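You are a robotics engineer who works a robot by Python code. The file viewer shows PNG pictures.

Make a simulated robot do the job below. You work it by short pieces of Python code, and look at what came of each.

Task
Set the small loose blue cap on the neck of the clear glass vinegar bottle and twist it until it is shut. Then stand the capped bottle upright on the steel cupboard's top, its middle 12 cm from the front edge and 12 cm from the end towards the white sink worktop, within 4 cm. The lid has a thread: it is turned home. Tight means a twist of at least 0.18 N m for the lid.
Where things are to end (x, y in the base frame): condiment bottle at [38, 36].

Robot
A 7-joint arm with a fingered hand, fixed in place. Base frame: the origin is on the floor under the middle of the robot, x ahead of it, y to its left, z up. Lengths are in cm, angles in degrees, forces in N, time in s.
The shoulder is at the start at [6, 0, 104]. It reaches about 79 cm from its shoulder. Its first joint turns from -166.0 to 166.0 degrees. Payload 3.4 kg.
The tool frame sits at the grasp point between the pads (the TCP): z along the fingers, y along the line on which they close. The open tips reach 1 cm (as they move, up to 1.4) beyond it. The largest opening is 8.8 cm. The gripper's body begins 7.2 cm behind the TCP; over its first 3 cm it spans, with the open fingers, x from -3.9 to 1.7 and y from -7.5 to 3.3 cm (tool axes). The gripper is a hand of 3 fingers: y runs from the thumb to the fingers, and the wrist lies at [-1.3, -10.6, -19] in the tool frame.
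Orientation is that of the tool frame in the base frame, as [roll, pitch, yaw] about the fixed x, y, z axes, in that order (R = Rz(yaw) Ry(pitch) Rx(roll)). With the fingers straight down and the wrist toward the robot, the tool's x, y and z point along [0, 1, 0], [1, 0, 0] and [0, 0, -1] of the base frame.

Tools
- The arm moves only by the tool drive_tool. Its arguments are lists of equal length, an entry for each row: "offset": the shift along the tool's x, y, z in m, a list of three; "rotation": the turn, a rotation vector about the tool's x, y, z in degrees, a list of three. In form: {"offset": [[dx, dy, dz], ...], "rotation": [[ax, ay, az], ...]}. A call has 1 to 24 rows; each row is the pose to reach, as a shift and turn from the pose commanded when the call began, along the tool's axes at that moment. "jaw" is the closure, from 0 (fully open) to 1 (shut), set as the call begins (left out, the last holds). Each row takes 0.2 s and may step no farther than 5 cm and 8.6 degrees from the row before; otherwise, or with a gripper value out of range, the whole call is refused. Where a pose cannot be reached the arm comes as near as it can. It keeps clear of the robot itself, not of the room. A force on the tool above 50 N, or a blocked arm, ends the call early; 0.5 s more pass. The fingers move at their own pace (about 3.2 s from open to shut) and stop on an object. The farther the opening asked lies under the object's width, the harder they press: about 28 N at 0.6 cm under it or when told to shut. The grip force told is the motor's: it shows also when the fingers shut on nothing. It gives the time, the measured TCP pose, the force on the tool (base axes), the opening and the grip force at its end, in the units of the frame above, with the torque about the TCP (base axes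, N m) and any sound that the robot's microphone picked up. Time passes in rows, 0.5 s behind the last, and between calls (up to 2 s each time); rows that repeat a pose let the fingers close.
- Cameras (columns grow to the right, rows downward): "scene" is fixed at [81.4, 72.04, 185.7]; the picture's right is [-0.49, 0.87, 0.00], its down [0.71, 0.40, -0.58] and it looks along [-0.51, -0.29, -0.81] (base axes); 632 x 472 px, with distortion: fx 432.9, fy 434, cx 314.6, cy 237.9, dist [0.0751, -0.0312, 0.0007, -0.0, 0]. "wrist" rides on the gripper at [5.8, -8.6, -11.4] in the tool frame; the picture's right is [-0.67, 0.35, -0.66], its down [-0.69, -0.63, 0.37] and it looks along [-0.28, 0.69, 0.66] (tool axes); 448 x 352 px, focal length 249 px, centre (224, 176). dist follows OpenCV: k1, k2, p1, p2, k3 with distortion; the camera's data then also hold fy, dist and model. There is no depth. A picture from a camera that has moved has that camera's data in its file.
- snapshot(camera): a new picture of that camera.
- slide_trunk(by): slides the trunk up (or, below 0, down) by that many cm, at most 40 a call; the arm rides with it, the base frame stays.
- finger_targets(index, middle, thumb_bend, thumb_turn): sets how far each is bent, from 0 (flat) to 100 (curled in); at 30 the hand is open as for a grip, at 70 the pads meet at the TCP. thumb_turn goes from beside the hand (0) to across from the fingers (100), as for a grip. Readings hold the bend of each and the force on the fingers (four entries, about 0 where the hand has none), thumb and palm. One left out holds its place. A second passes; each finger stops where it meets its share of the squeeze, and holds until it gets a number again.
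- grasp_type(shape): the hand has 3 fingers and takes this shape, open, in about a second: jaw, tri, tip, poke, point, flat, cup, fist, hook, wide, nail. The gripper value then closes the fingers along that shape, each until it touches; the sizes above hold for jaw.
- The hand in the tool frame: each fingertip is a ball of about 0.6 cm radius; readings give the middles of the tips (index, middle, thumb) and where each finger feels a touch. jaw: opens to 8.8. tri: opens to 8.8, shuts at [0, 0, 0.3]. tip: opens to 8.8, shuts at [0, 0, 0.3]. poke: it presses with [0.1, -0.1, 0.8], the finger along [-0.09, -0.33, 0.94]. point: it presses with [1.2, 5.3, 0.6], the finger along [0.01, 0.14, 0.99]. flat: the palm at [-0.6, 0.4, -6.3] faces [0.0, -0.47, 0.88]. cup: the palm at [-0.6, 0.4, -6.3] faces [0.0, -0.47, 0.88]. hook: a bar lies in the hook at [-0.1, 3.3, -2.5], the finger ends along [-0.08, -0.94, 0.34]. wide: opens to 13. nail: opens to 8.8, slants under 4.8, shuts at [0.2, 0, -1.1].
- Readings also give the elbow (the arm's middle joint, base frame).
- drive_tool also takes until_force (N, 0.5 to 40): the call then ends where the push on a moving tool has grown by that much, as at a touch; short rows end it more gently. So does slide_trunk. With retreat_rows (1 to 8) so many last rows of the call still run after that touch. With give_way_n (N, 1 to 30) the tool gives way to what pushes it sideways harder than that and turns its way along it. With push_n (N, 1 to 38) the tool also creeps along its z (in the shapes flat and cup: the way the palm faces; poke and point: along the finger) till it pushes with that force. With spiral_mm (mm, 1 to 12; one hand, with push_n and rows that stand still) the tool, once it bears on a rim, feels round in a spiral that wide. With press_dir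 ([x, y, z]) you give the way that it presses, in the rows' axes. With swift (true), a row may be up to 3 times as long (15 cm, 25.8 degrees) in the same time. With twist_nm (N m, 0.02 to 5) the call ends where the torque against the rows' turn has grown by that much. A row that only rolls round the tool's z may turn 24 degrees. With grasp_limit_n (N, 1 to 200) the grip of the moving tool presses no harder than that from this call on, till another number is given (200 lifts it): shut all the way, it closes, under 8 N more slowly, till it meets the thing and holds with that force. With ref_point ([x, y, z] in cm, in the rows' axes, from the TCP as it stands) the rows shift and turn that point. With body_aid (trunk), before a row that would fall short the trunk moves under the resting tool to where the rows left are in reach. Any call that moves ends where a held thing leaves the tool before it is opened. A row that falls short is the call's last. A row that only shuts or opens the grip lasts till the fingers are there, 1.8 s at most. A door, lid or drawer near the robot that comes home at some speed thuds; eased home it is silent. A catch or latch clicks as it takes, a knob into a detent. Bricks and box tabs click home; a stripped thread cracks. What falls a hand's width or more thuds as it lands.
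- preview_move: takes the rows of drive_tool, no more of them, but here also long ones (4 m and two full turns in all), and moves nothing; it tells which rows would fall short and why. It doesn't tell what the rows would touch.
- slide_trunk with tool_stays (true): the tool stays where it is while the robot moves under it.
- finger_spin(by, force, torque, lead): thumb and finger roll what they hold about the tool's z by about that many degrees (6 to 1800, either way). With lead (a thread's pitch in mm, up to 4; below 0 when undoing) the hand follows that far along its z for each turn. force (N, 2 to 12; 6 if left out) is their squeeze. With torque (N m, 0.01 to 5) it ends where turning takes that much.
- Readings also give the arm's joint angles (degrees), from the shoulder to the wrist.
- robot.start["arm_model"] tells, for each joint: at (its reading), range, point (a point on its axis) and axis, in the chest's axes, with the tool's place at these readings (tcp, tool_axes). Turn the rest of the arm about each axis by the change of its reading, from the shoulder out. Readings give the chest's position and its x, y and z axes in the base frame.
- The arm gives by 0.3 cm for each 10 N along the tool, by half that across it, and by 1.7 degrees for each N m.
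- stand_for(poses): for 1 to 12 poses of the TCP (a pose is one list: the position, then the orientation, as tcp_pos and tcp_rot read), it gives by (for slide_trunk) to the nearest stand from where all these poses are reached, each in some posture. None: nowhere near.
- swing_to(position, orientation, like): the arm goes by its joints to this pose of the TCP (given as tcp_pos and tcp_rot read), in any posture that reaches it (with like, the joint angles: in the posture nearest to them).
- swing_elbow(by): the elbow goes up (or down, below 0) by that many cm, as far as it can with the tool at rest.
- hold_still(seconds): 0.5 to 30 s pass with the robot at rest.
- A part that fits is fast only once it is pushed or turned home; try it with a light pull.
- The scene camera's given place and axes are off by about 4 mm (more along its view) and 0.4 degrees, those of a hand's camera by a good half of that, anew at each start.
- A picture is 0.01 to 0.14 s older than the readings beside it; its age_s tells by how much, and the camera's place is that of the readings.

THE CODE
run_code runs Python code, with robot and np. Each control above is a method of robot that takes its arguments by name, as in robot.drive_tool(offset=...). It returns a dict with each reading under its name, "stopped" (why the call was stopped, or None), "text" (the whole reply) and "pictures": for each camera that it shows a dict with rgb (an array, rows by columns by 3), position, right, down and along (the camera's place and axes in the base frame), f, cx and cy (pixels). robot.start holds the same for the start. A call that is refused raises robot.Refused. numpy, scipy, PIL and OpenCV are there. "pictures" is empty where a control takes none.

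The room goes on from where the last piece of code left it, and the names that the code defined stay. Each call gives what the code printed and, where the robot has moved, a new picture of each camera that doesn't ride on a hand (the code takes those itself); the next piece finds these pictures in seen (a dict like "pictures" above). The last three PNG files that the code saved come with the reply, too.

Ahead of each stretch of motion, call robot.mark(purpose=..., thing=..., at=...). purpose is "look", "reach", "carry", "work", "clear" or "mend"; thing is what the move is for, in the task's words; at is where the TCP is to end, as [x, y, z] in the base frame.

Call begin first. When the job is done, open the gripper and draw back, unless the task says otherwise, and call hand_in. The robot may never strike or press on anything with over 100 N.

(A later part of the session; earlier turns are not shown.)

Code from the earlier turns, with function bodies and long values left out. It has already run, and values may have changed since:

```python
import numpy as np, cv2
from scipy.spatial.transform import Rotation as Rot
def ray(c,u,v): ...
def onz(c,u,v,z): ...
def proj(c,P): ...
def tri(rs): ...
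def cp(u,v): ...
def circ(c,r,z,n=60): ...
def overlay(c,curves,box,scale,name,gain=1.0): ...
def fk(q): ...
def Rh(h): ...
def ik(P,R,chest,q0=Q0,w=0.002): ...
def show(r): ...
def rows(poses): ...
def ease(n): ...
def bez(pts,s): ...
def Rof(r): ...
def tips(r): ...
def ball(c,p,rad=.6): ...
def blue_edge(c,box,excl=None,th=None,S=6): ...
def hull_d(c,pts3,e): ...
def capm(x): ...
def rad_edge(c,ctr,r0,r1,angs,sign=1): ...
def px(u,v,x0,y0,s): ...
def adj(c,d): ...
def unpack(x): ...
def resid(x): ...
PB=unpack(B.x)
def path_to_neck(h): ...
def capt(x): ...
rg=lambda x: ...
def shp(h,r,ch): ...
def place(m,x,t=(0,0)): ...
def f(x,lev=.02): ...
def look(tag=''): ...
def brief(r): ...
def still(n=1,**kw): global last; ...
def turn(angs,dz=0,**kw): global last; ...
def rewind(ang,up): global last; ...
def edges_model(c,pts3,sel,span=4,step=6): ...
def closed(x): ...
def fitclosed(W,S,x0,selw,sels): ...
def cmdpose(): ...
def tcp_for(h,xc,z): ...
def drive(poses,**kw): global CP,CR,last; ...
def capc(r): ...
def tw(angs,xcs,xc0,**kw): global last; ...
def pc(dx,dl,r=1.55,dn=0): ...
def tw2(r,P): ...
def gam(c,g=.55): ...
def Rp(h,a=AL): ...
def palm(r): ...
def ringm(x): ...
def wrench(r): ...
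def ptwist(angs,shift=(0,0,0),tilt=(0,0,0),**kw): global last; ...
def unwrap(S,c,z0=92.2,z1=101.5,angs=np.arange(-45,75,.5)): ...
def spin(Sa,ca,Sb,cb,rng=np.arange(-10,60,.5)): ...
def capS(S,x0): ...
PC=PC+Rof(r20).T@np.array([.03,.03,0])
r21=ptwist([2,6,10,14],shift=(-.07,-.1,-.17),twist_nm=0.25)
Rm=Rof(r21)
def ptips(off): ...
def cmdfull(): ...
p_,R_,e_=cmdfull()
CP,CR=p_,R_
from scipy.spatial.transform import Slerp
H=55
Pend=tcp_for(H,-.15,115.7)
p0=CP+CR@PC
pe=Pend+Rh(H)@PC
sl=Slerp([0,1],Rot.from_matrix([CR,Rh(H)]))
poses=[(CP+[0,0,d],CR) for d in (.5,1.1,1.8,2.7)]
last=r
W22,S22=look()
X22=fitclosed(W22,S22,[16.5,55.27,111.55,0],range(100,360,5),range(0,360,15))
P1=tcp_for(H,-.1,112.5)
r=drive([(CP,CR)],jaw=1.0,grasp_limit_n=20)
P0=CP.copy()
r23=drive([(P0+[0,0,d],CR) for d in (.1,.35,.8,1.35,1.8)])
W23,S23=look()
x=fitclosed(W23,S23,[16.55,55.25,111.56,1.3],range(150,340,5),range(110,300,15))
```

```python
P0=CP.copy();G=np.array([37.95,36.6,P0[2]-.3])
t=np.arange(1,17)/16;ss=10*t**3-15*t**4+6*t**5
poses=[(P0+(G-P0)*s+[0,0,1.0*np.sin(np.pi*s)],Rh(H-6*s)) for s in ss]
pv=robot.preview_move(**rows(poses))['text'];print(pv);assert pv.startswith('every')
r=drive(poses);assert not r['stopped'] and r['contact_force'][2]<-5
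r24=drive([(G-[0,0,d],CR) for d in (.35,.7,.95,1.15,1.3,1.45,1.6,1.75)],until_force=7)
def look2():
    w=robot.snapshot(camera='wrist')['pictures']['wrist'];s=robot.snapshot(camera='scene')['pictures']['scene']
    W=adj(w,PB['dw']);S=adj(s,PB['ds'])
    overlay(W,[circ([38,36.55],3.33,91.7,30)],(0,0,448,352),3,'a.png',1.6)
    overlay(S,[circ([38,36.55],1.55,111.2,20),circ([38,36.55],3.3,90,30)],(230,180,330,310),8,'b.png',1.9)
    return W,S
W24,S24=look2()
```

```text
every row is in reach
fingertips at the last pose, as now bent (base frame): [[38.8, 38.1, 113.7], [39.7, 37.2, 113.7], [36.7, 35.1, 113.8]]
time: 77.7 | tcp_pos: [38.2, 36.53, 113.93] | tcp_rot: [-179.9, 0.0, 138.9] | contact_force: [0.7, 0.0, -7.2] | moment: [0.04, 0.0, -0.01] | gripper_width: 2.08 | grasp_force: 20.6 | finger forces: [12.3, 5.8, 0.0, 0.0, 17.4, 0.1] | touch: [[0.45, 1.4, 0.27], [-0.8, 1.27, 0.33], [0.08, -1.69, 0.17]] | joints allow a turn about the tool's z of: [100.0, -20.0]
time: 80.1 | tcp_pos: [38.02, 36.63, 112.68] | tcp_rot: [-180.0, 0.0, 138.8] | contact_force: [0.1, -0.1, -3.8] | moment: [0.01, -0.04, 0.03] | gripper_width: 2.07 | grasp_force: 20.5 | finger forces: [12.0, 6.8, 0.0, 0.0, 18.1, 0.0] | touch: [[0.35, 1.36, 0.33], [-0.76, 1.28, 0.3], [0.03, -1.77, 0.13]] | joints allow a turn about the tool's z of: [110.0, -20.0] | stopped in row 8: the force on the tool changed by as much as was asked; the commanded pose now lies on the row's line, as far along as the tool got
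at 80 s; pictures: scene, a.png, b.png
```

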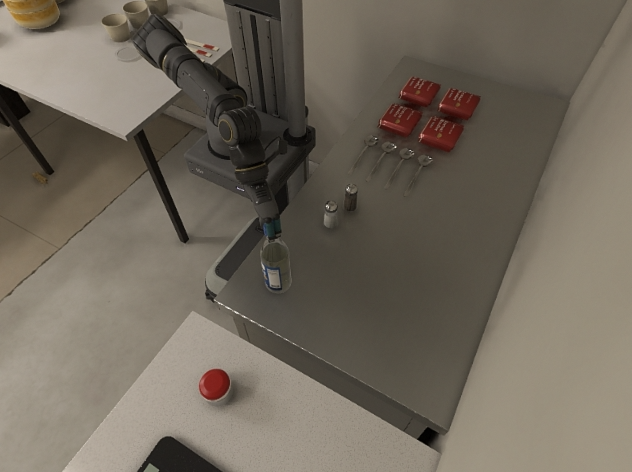

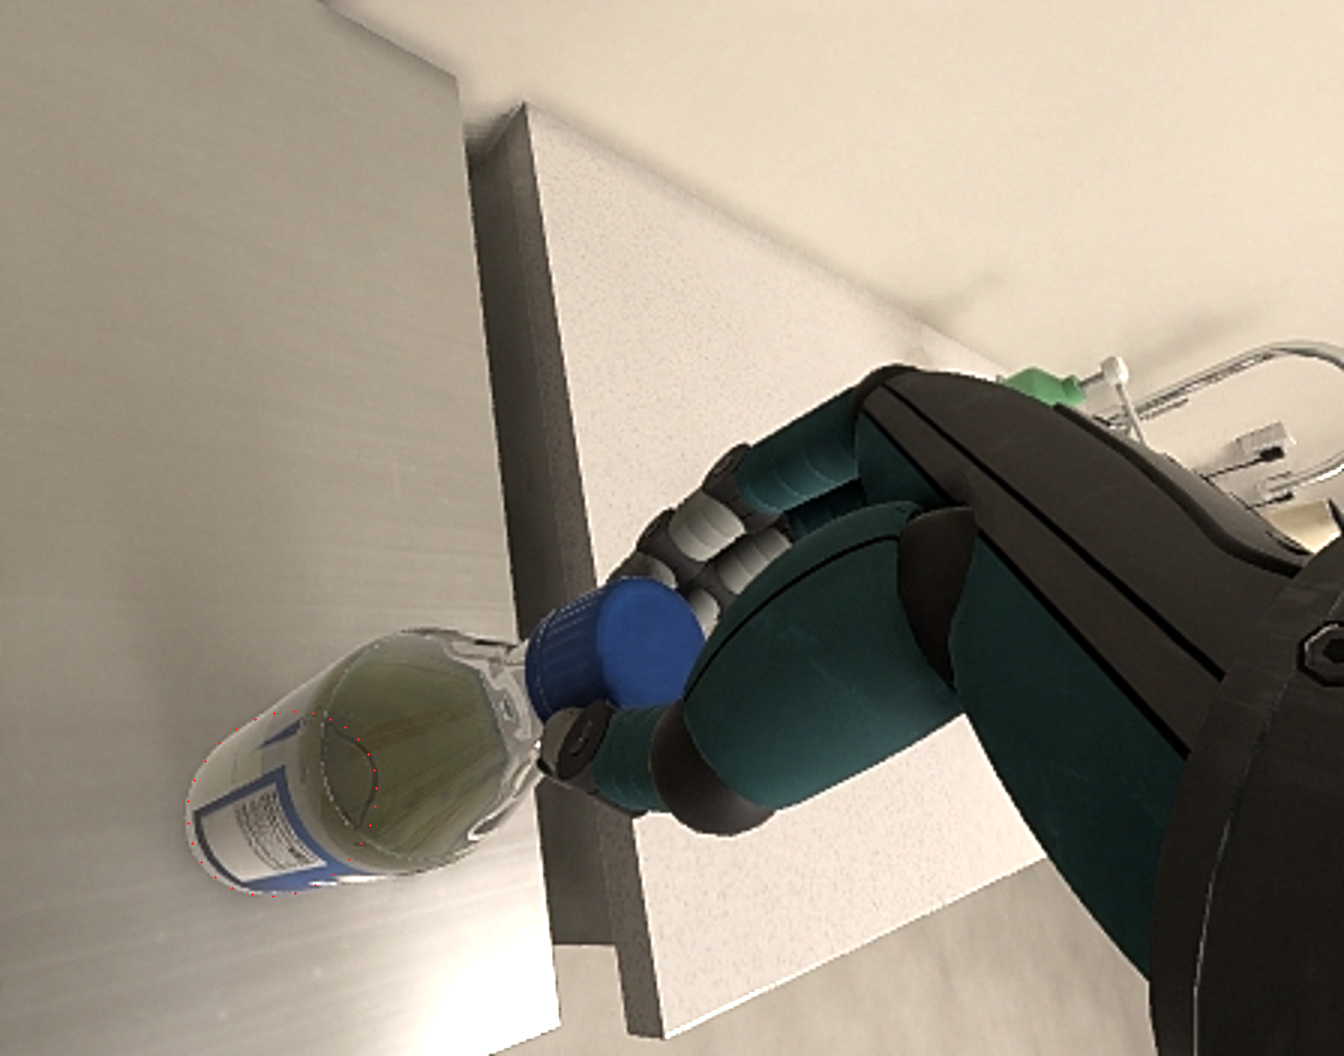

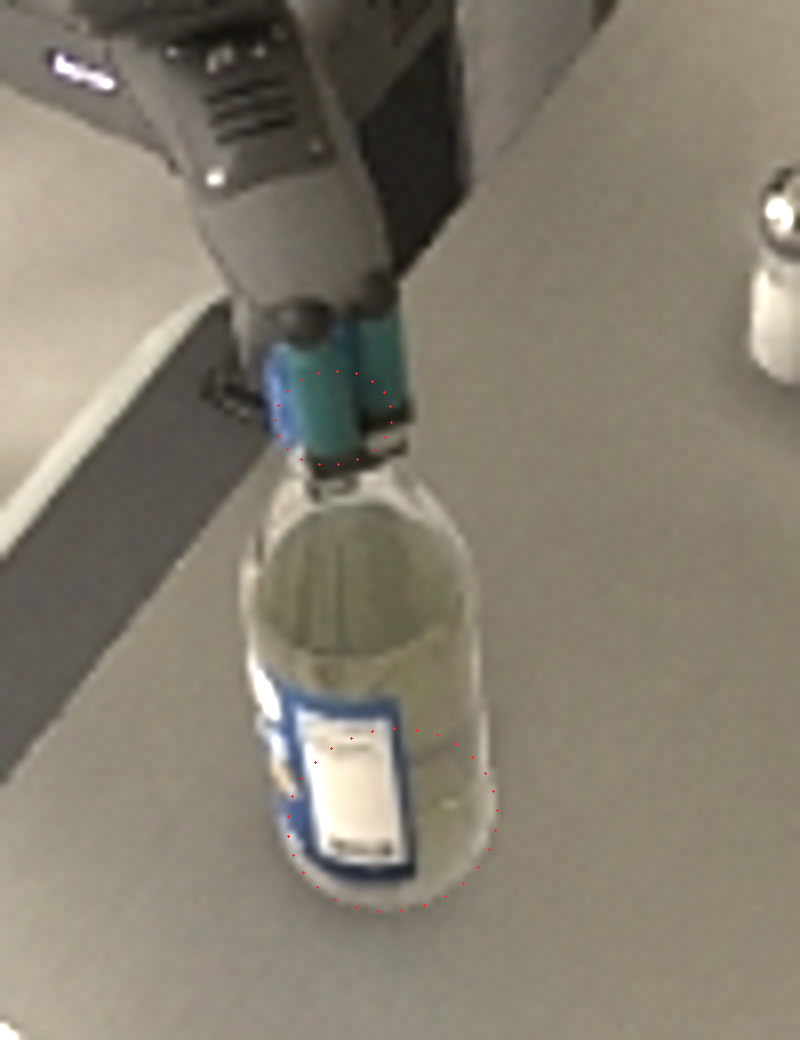

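```python
CP,CR,e_=cmdfull();print(CP,e_)
E=CP+[-4.5,-5.5,12]
robot.mark(purpose='clear',thing='capped vinegar bottle',at=[float(v) for v in E])
r=still(jaw=0.4);assert r['gripper_width']>4.2
P0=CP.copy()
poses=[(bez([P0,P0+[0,0,9],E],s),CR) for s in ease(8)]
pv=robot.preview_move(**rows(poses))['text'];assert pv.startswith('every'),pv
r=drive(poses,jaw=0.0)
W25,S25=look2()
x=fitclosed(W25,S25,[37.9,36.5,111.56,0],range(0,360,5),range(0,360,15));print('bottle',x)
cn=onz(W24,*px(560,1024,0,0,3),90);print('corner',cn,'from end',cn[0]-x[0],'from front',x[1]-cn[1])
overlay(gam(W25),[],(100,110,260,290),6,'c.png',1.2)
```

```text
[ 38.01  36.55 112.48] 0.0011828023971205367
time: 81.5 | tcp_pos: [38.02, 36.63, 112.61] | tcp_rot: [-180.0, 0.0, 139.0] | contact_force: [0.7, -0.3, 0.5] | mean force: [0.21, -0.51, -1.16] | moment: [0.0, 0.04, -0.02] | gripper_width: 5.19 | grasp_force: 0.1 | finger forces: [0.1, 0.0, 0.1, 0.1, 0.0, 0.1] | joints allow a turn about the tool's z of: [110.0, -20.0]
time: 83.4 | tcp_pos: [33.34, 31.22, 124.52] | tcp_rot: [179.9, -0.1, 138.8] | contact_force: [-0.2, 0.1, -1.3] | moment: [0.01, -0.01, -0.01] | gripper_width: 8.2 | grasp_force: 0.1 | finger forces: [0.0, 0.0, 0.1, 0.0, 0.0, 0.0] | joints allow a turn about the tool's z of: [100.0, -20.0]
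bottle [ 38.16  36.45 111.59   0.13]
corner [49.86 25.42 90.  ] from end 11.70344861595806 from front 11.023629096562978
at 83 s; pictures: scene, a.png, b.png, c.png
```

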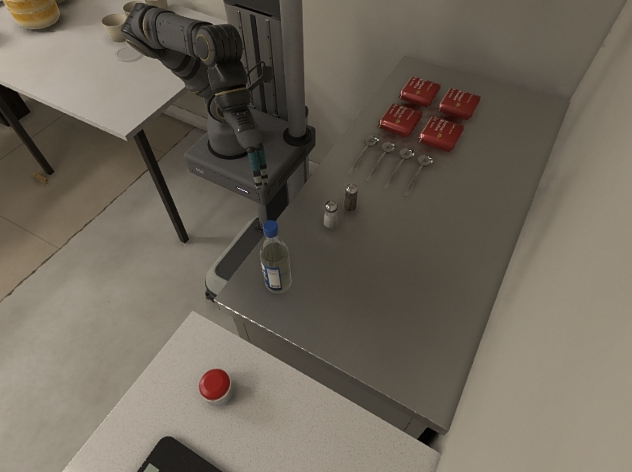

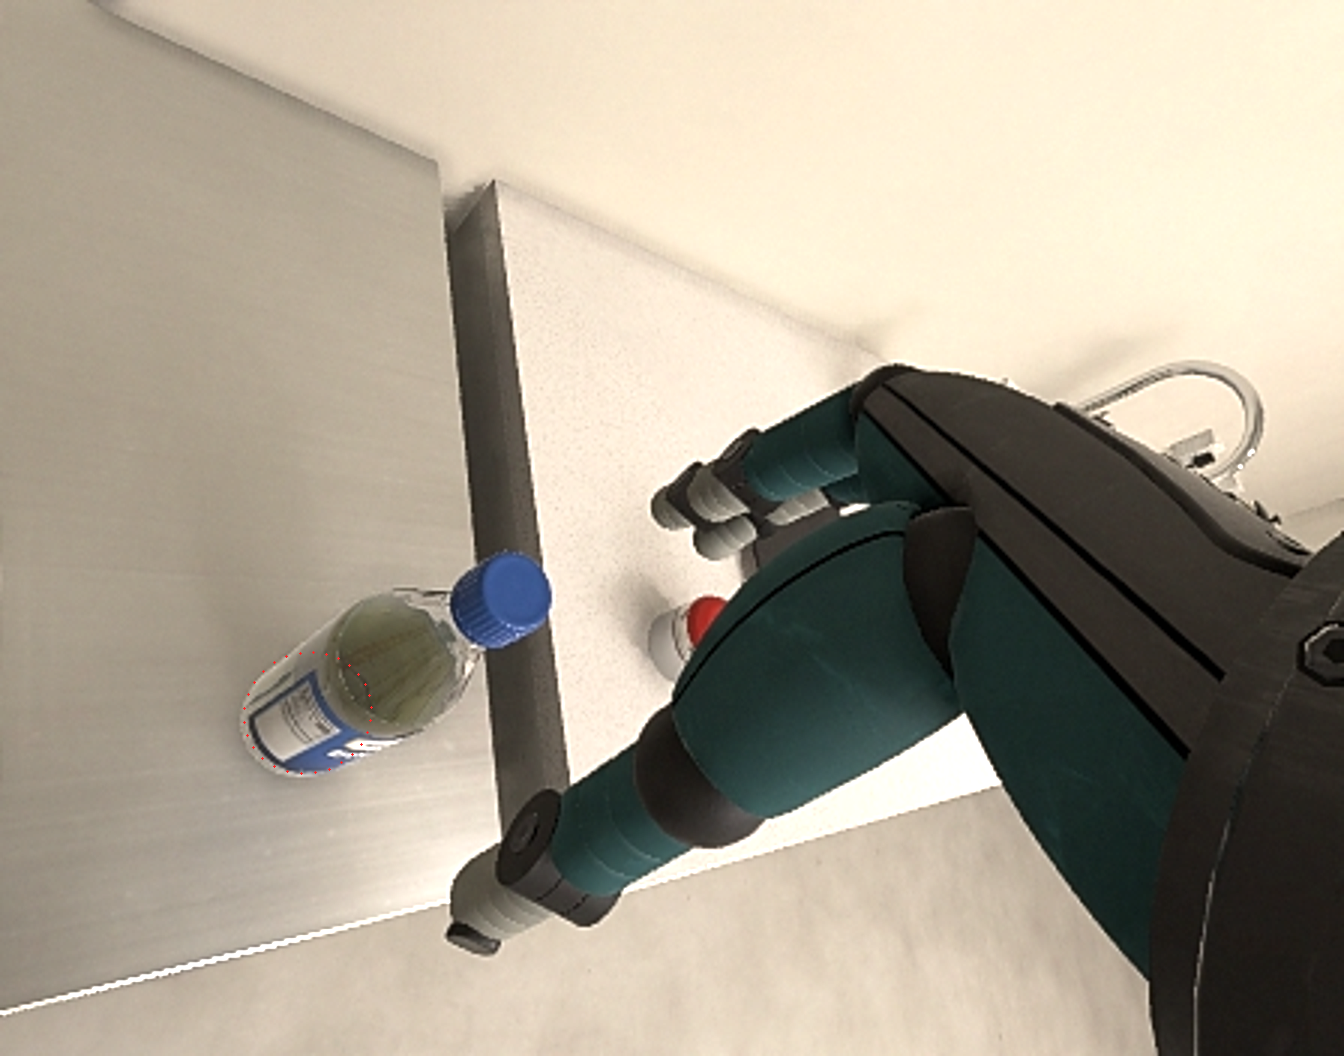

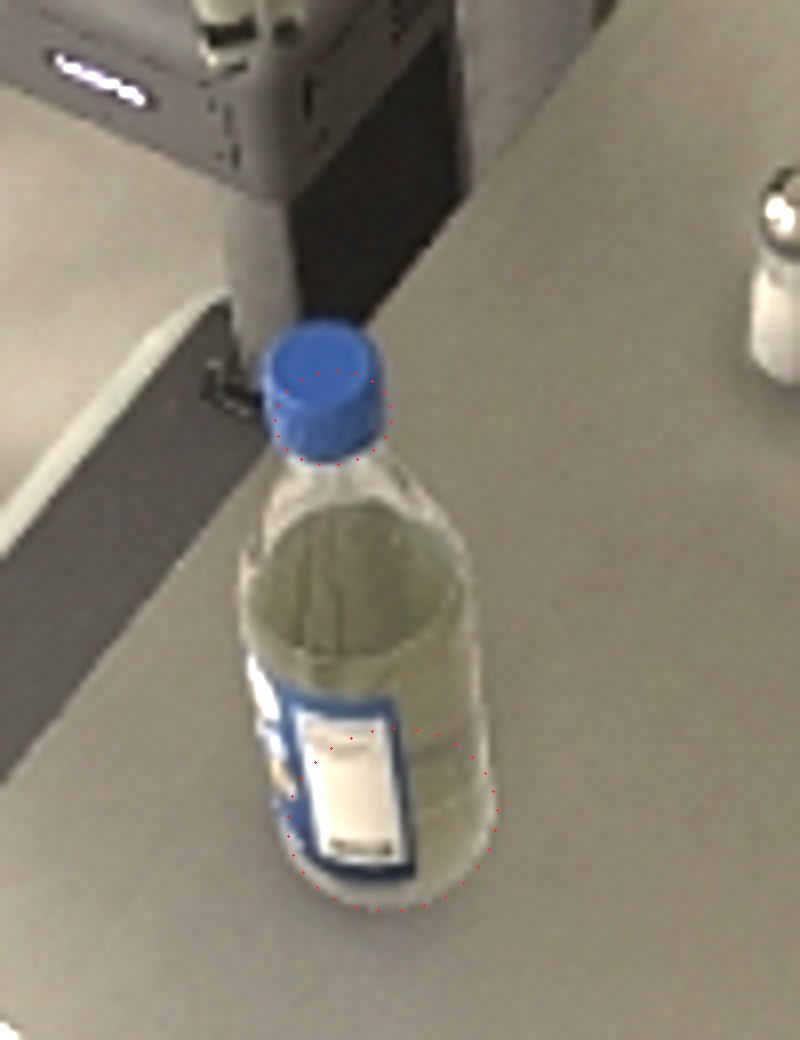

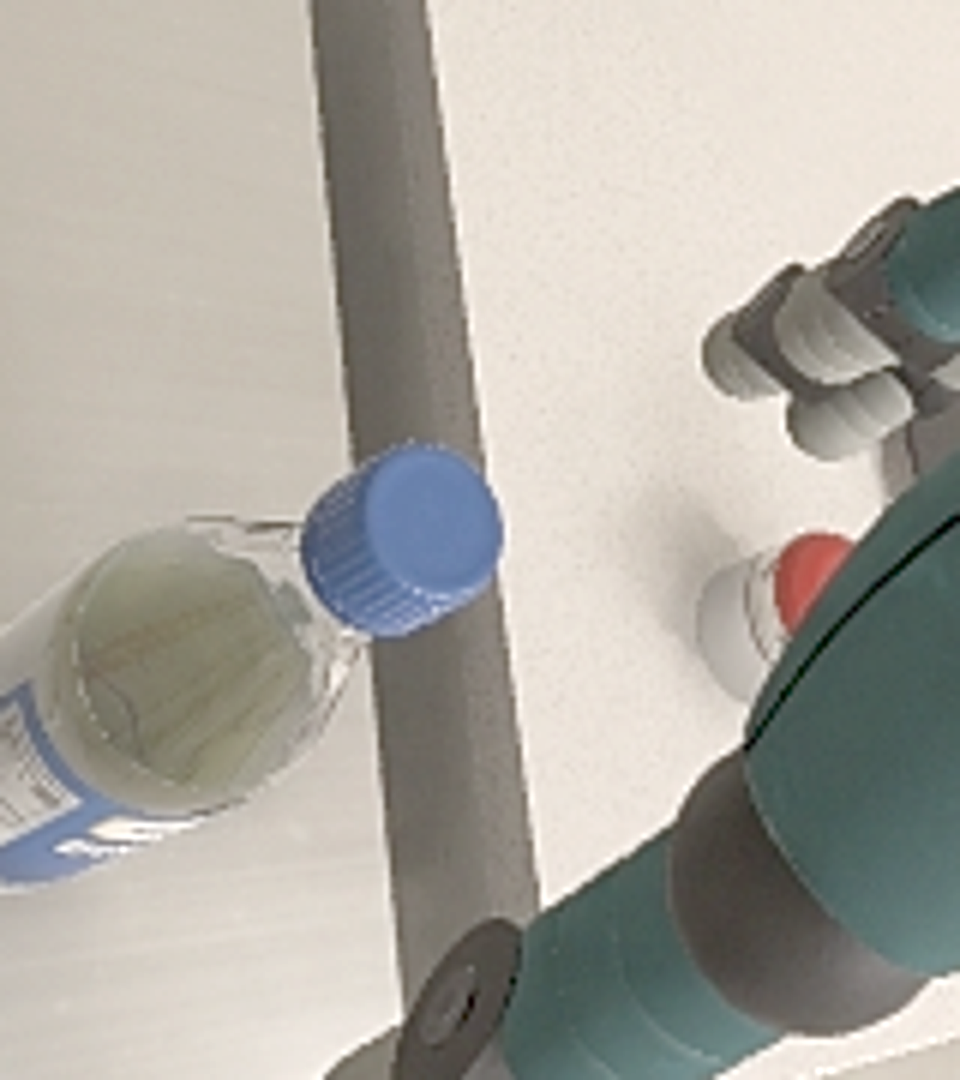

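Request:
hand_in()

```text
Handed in.
```

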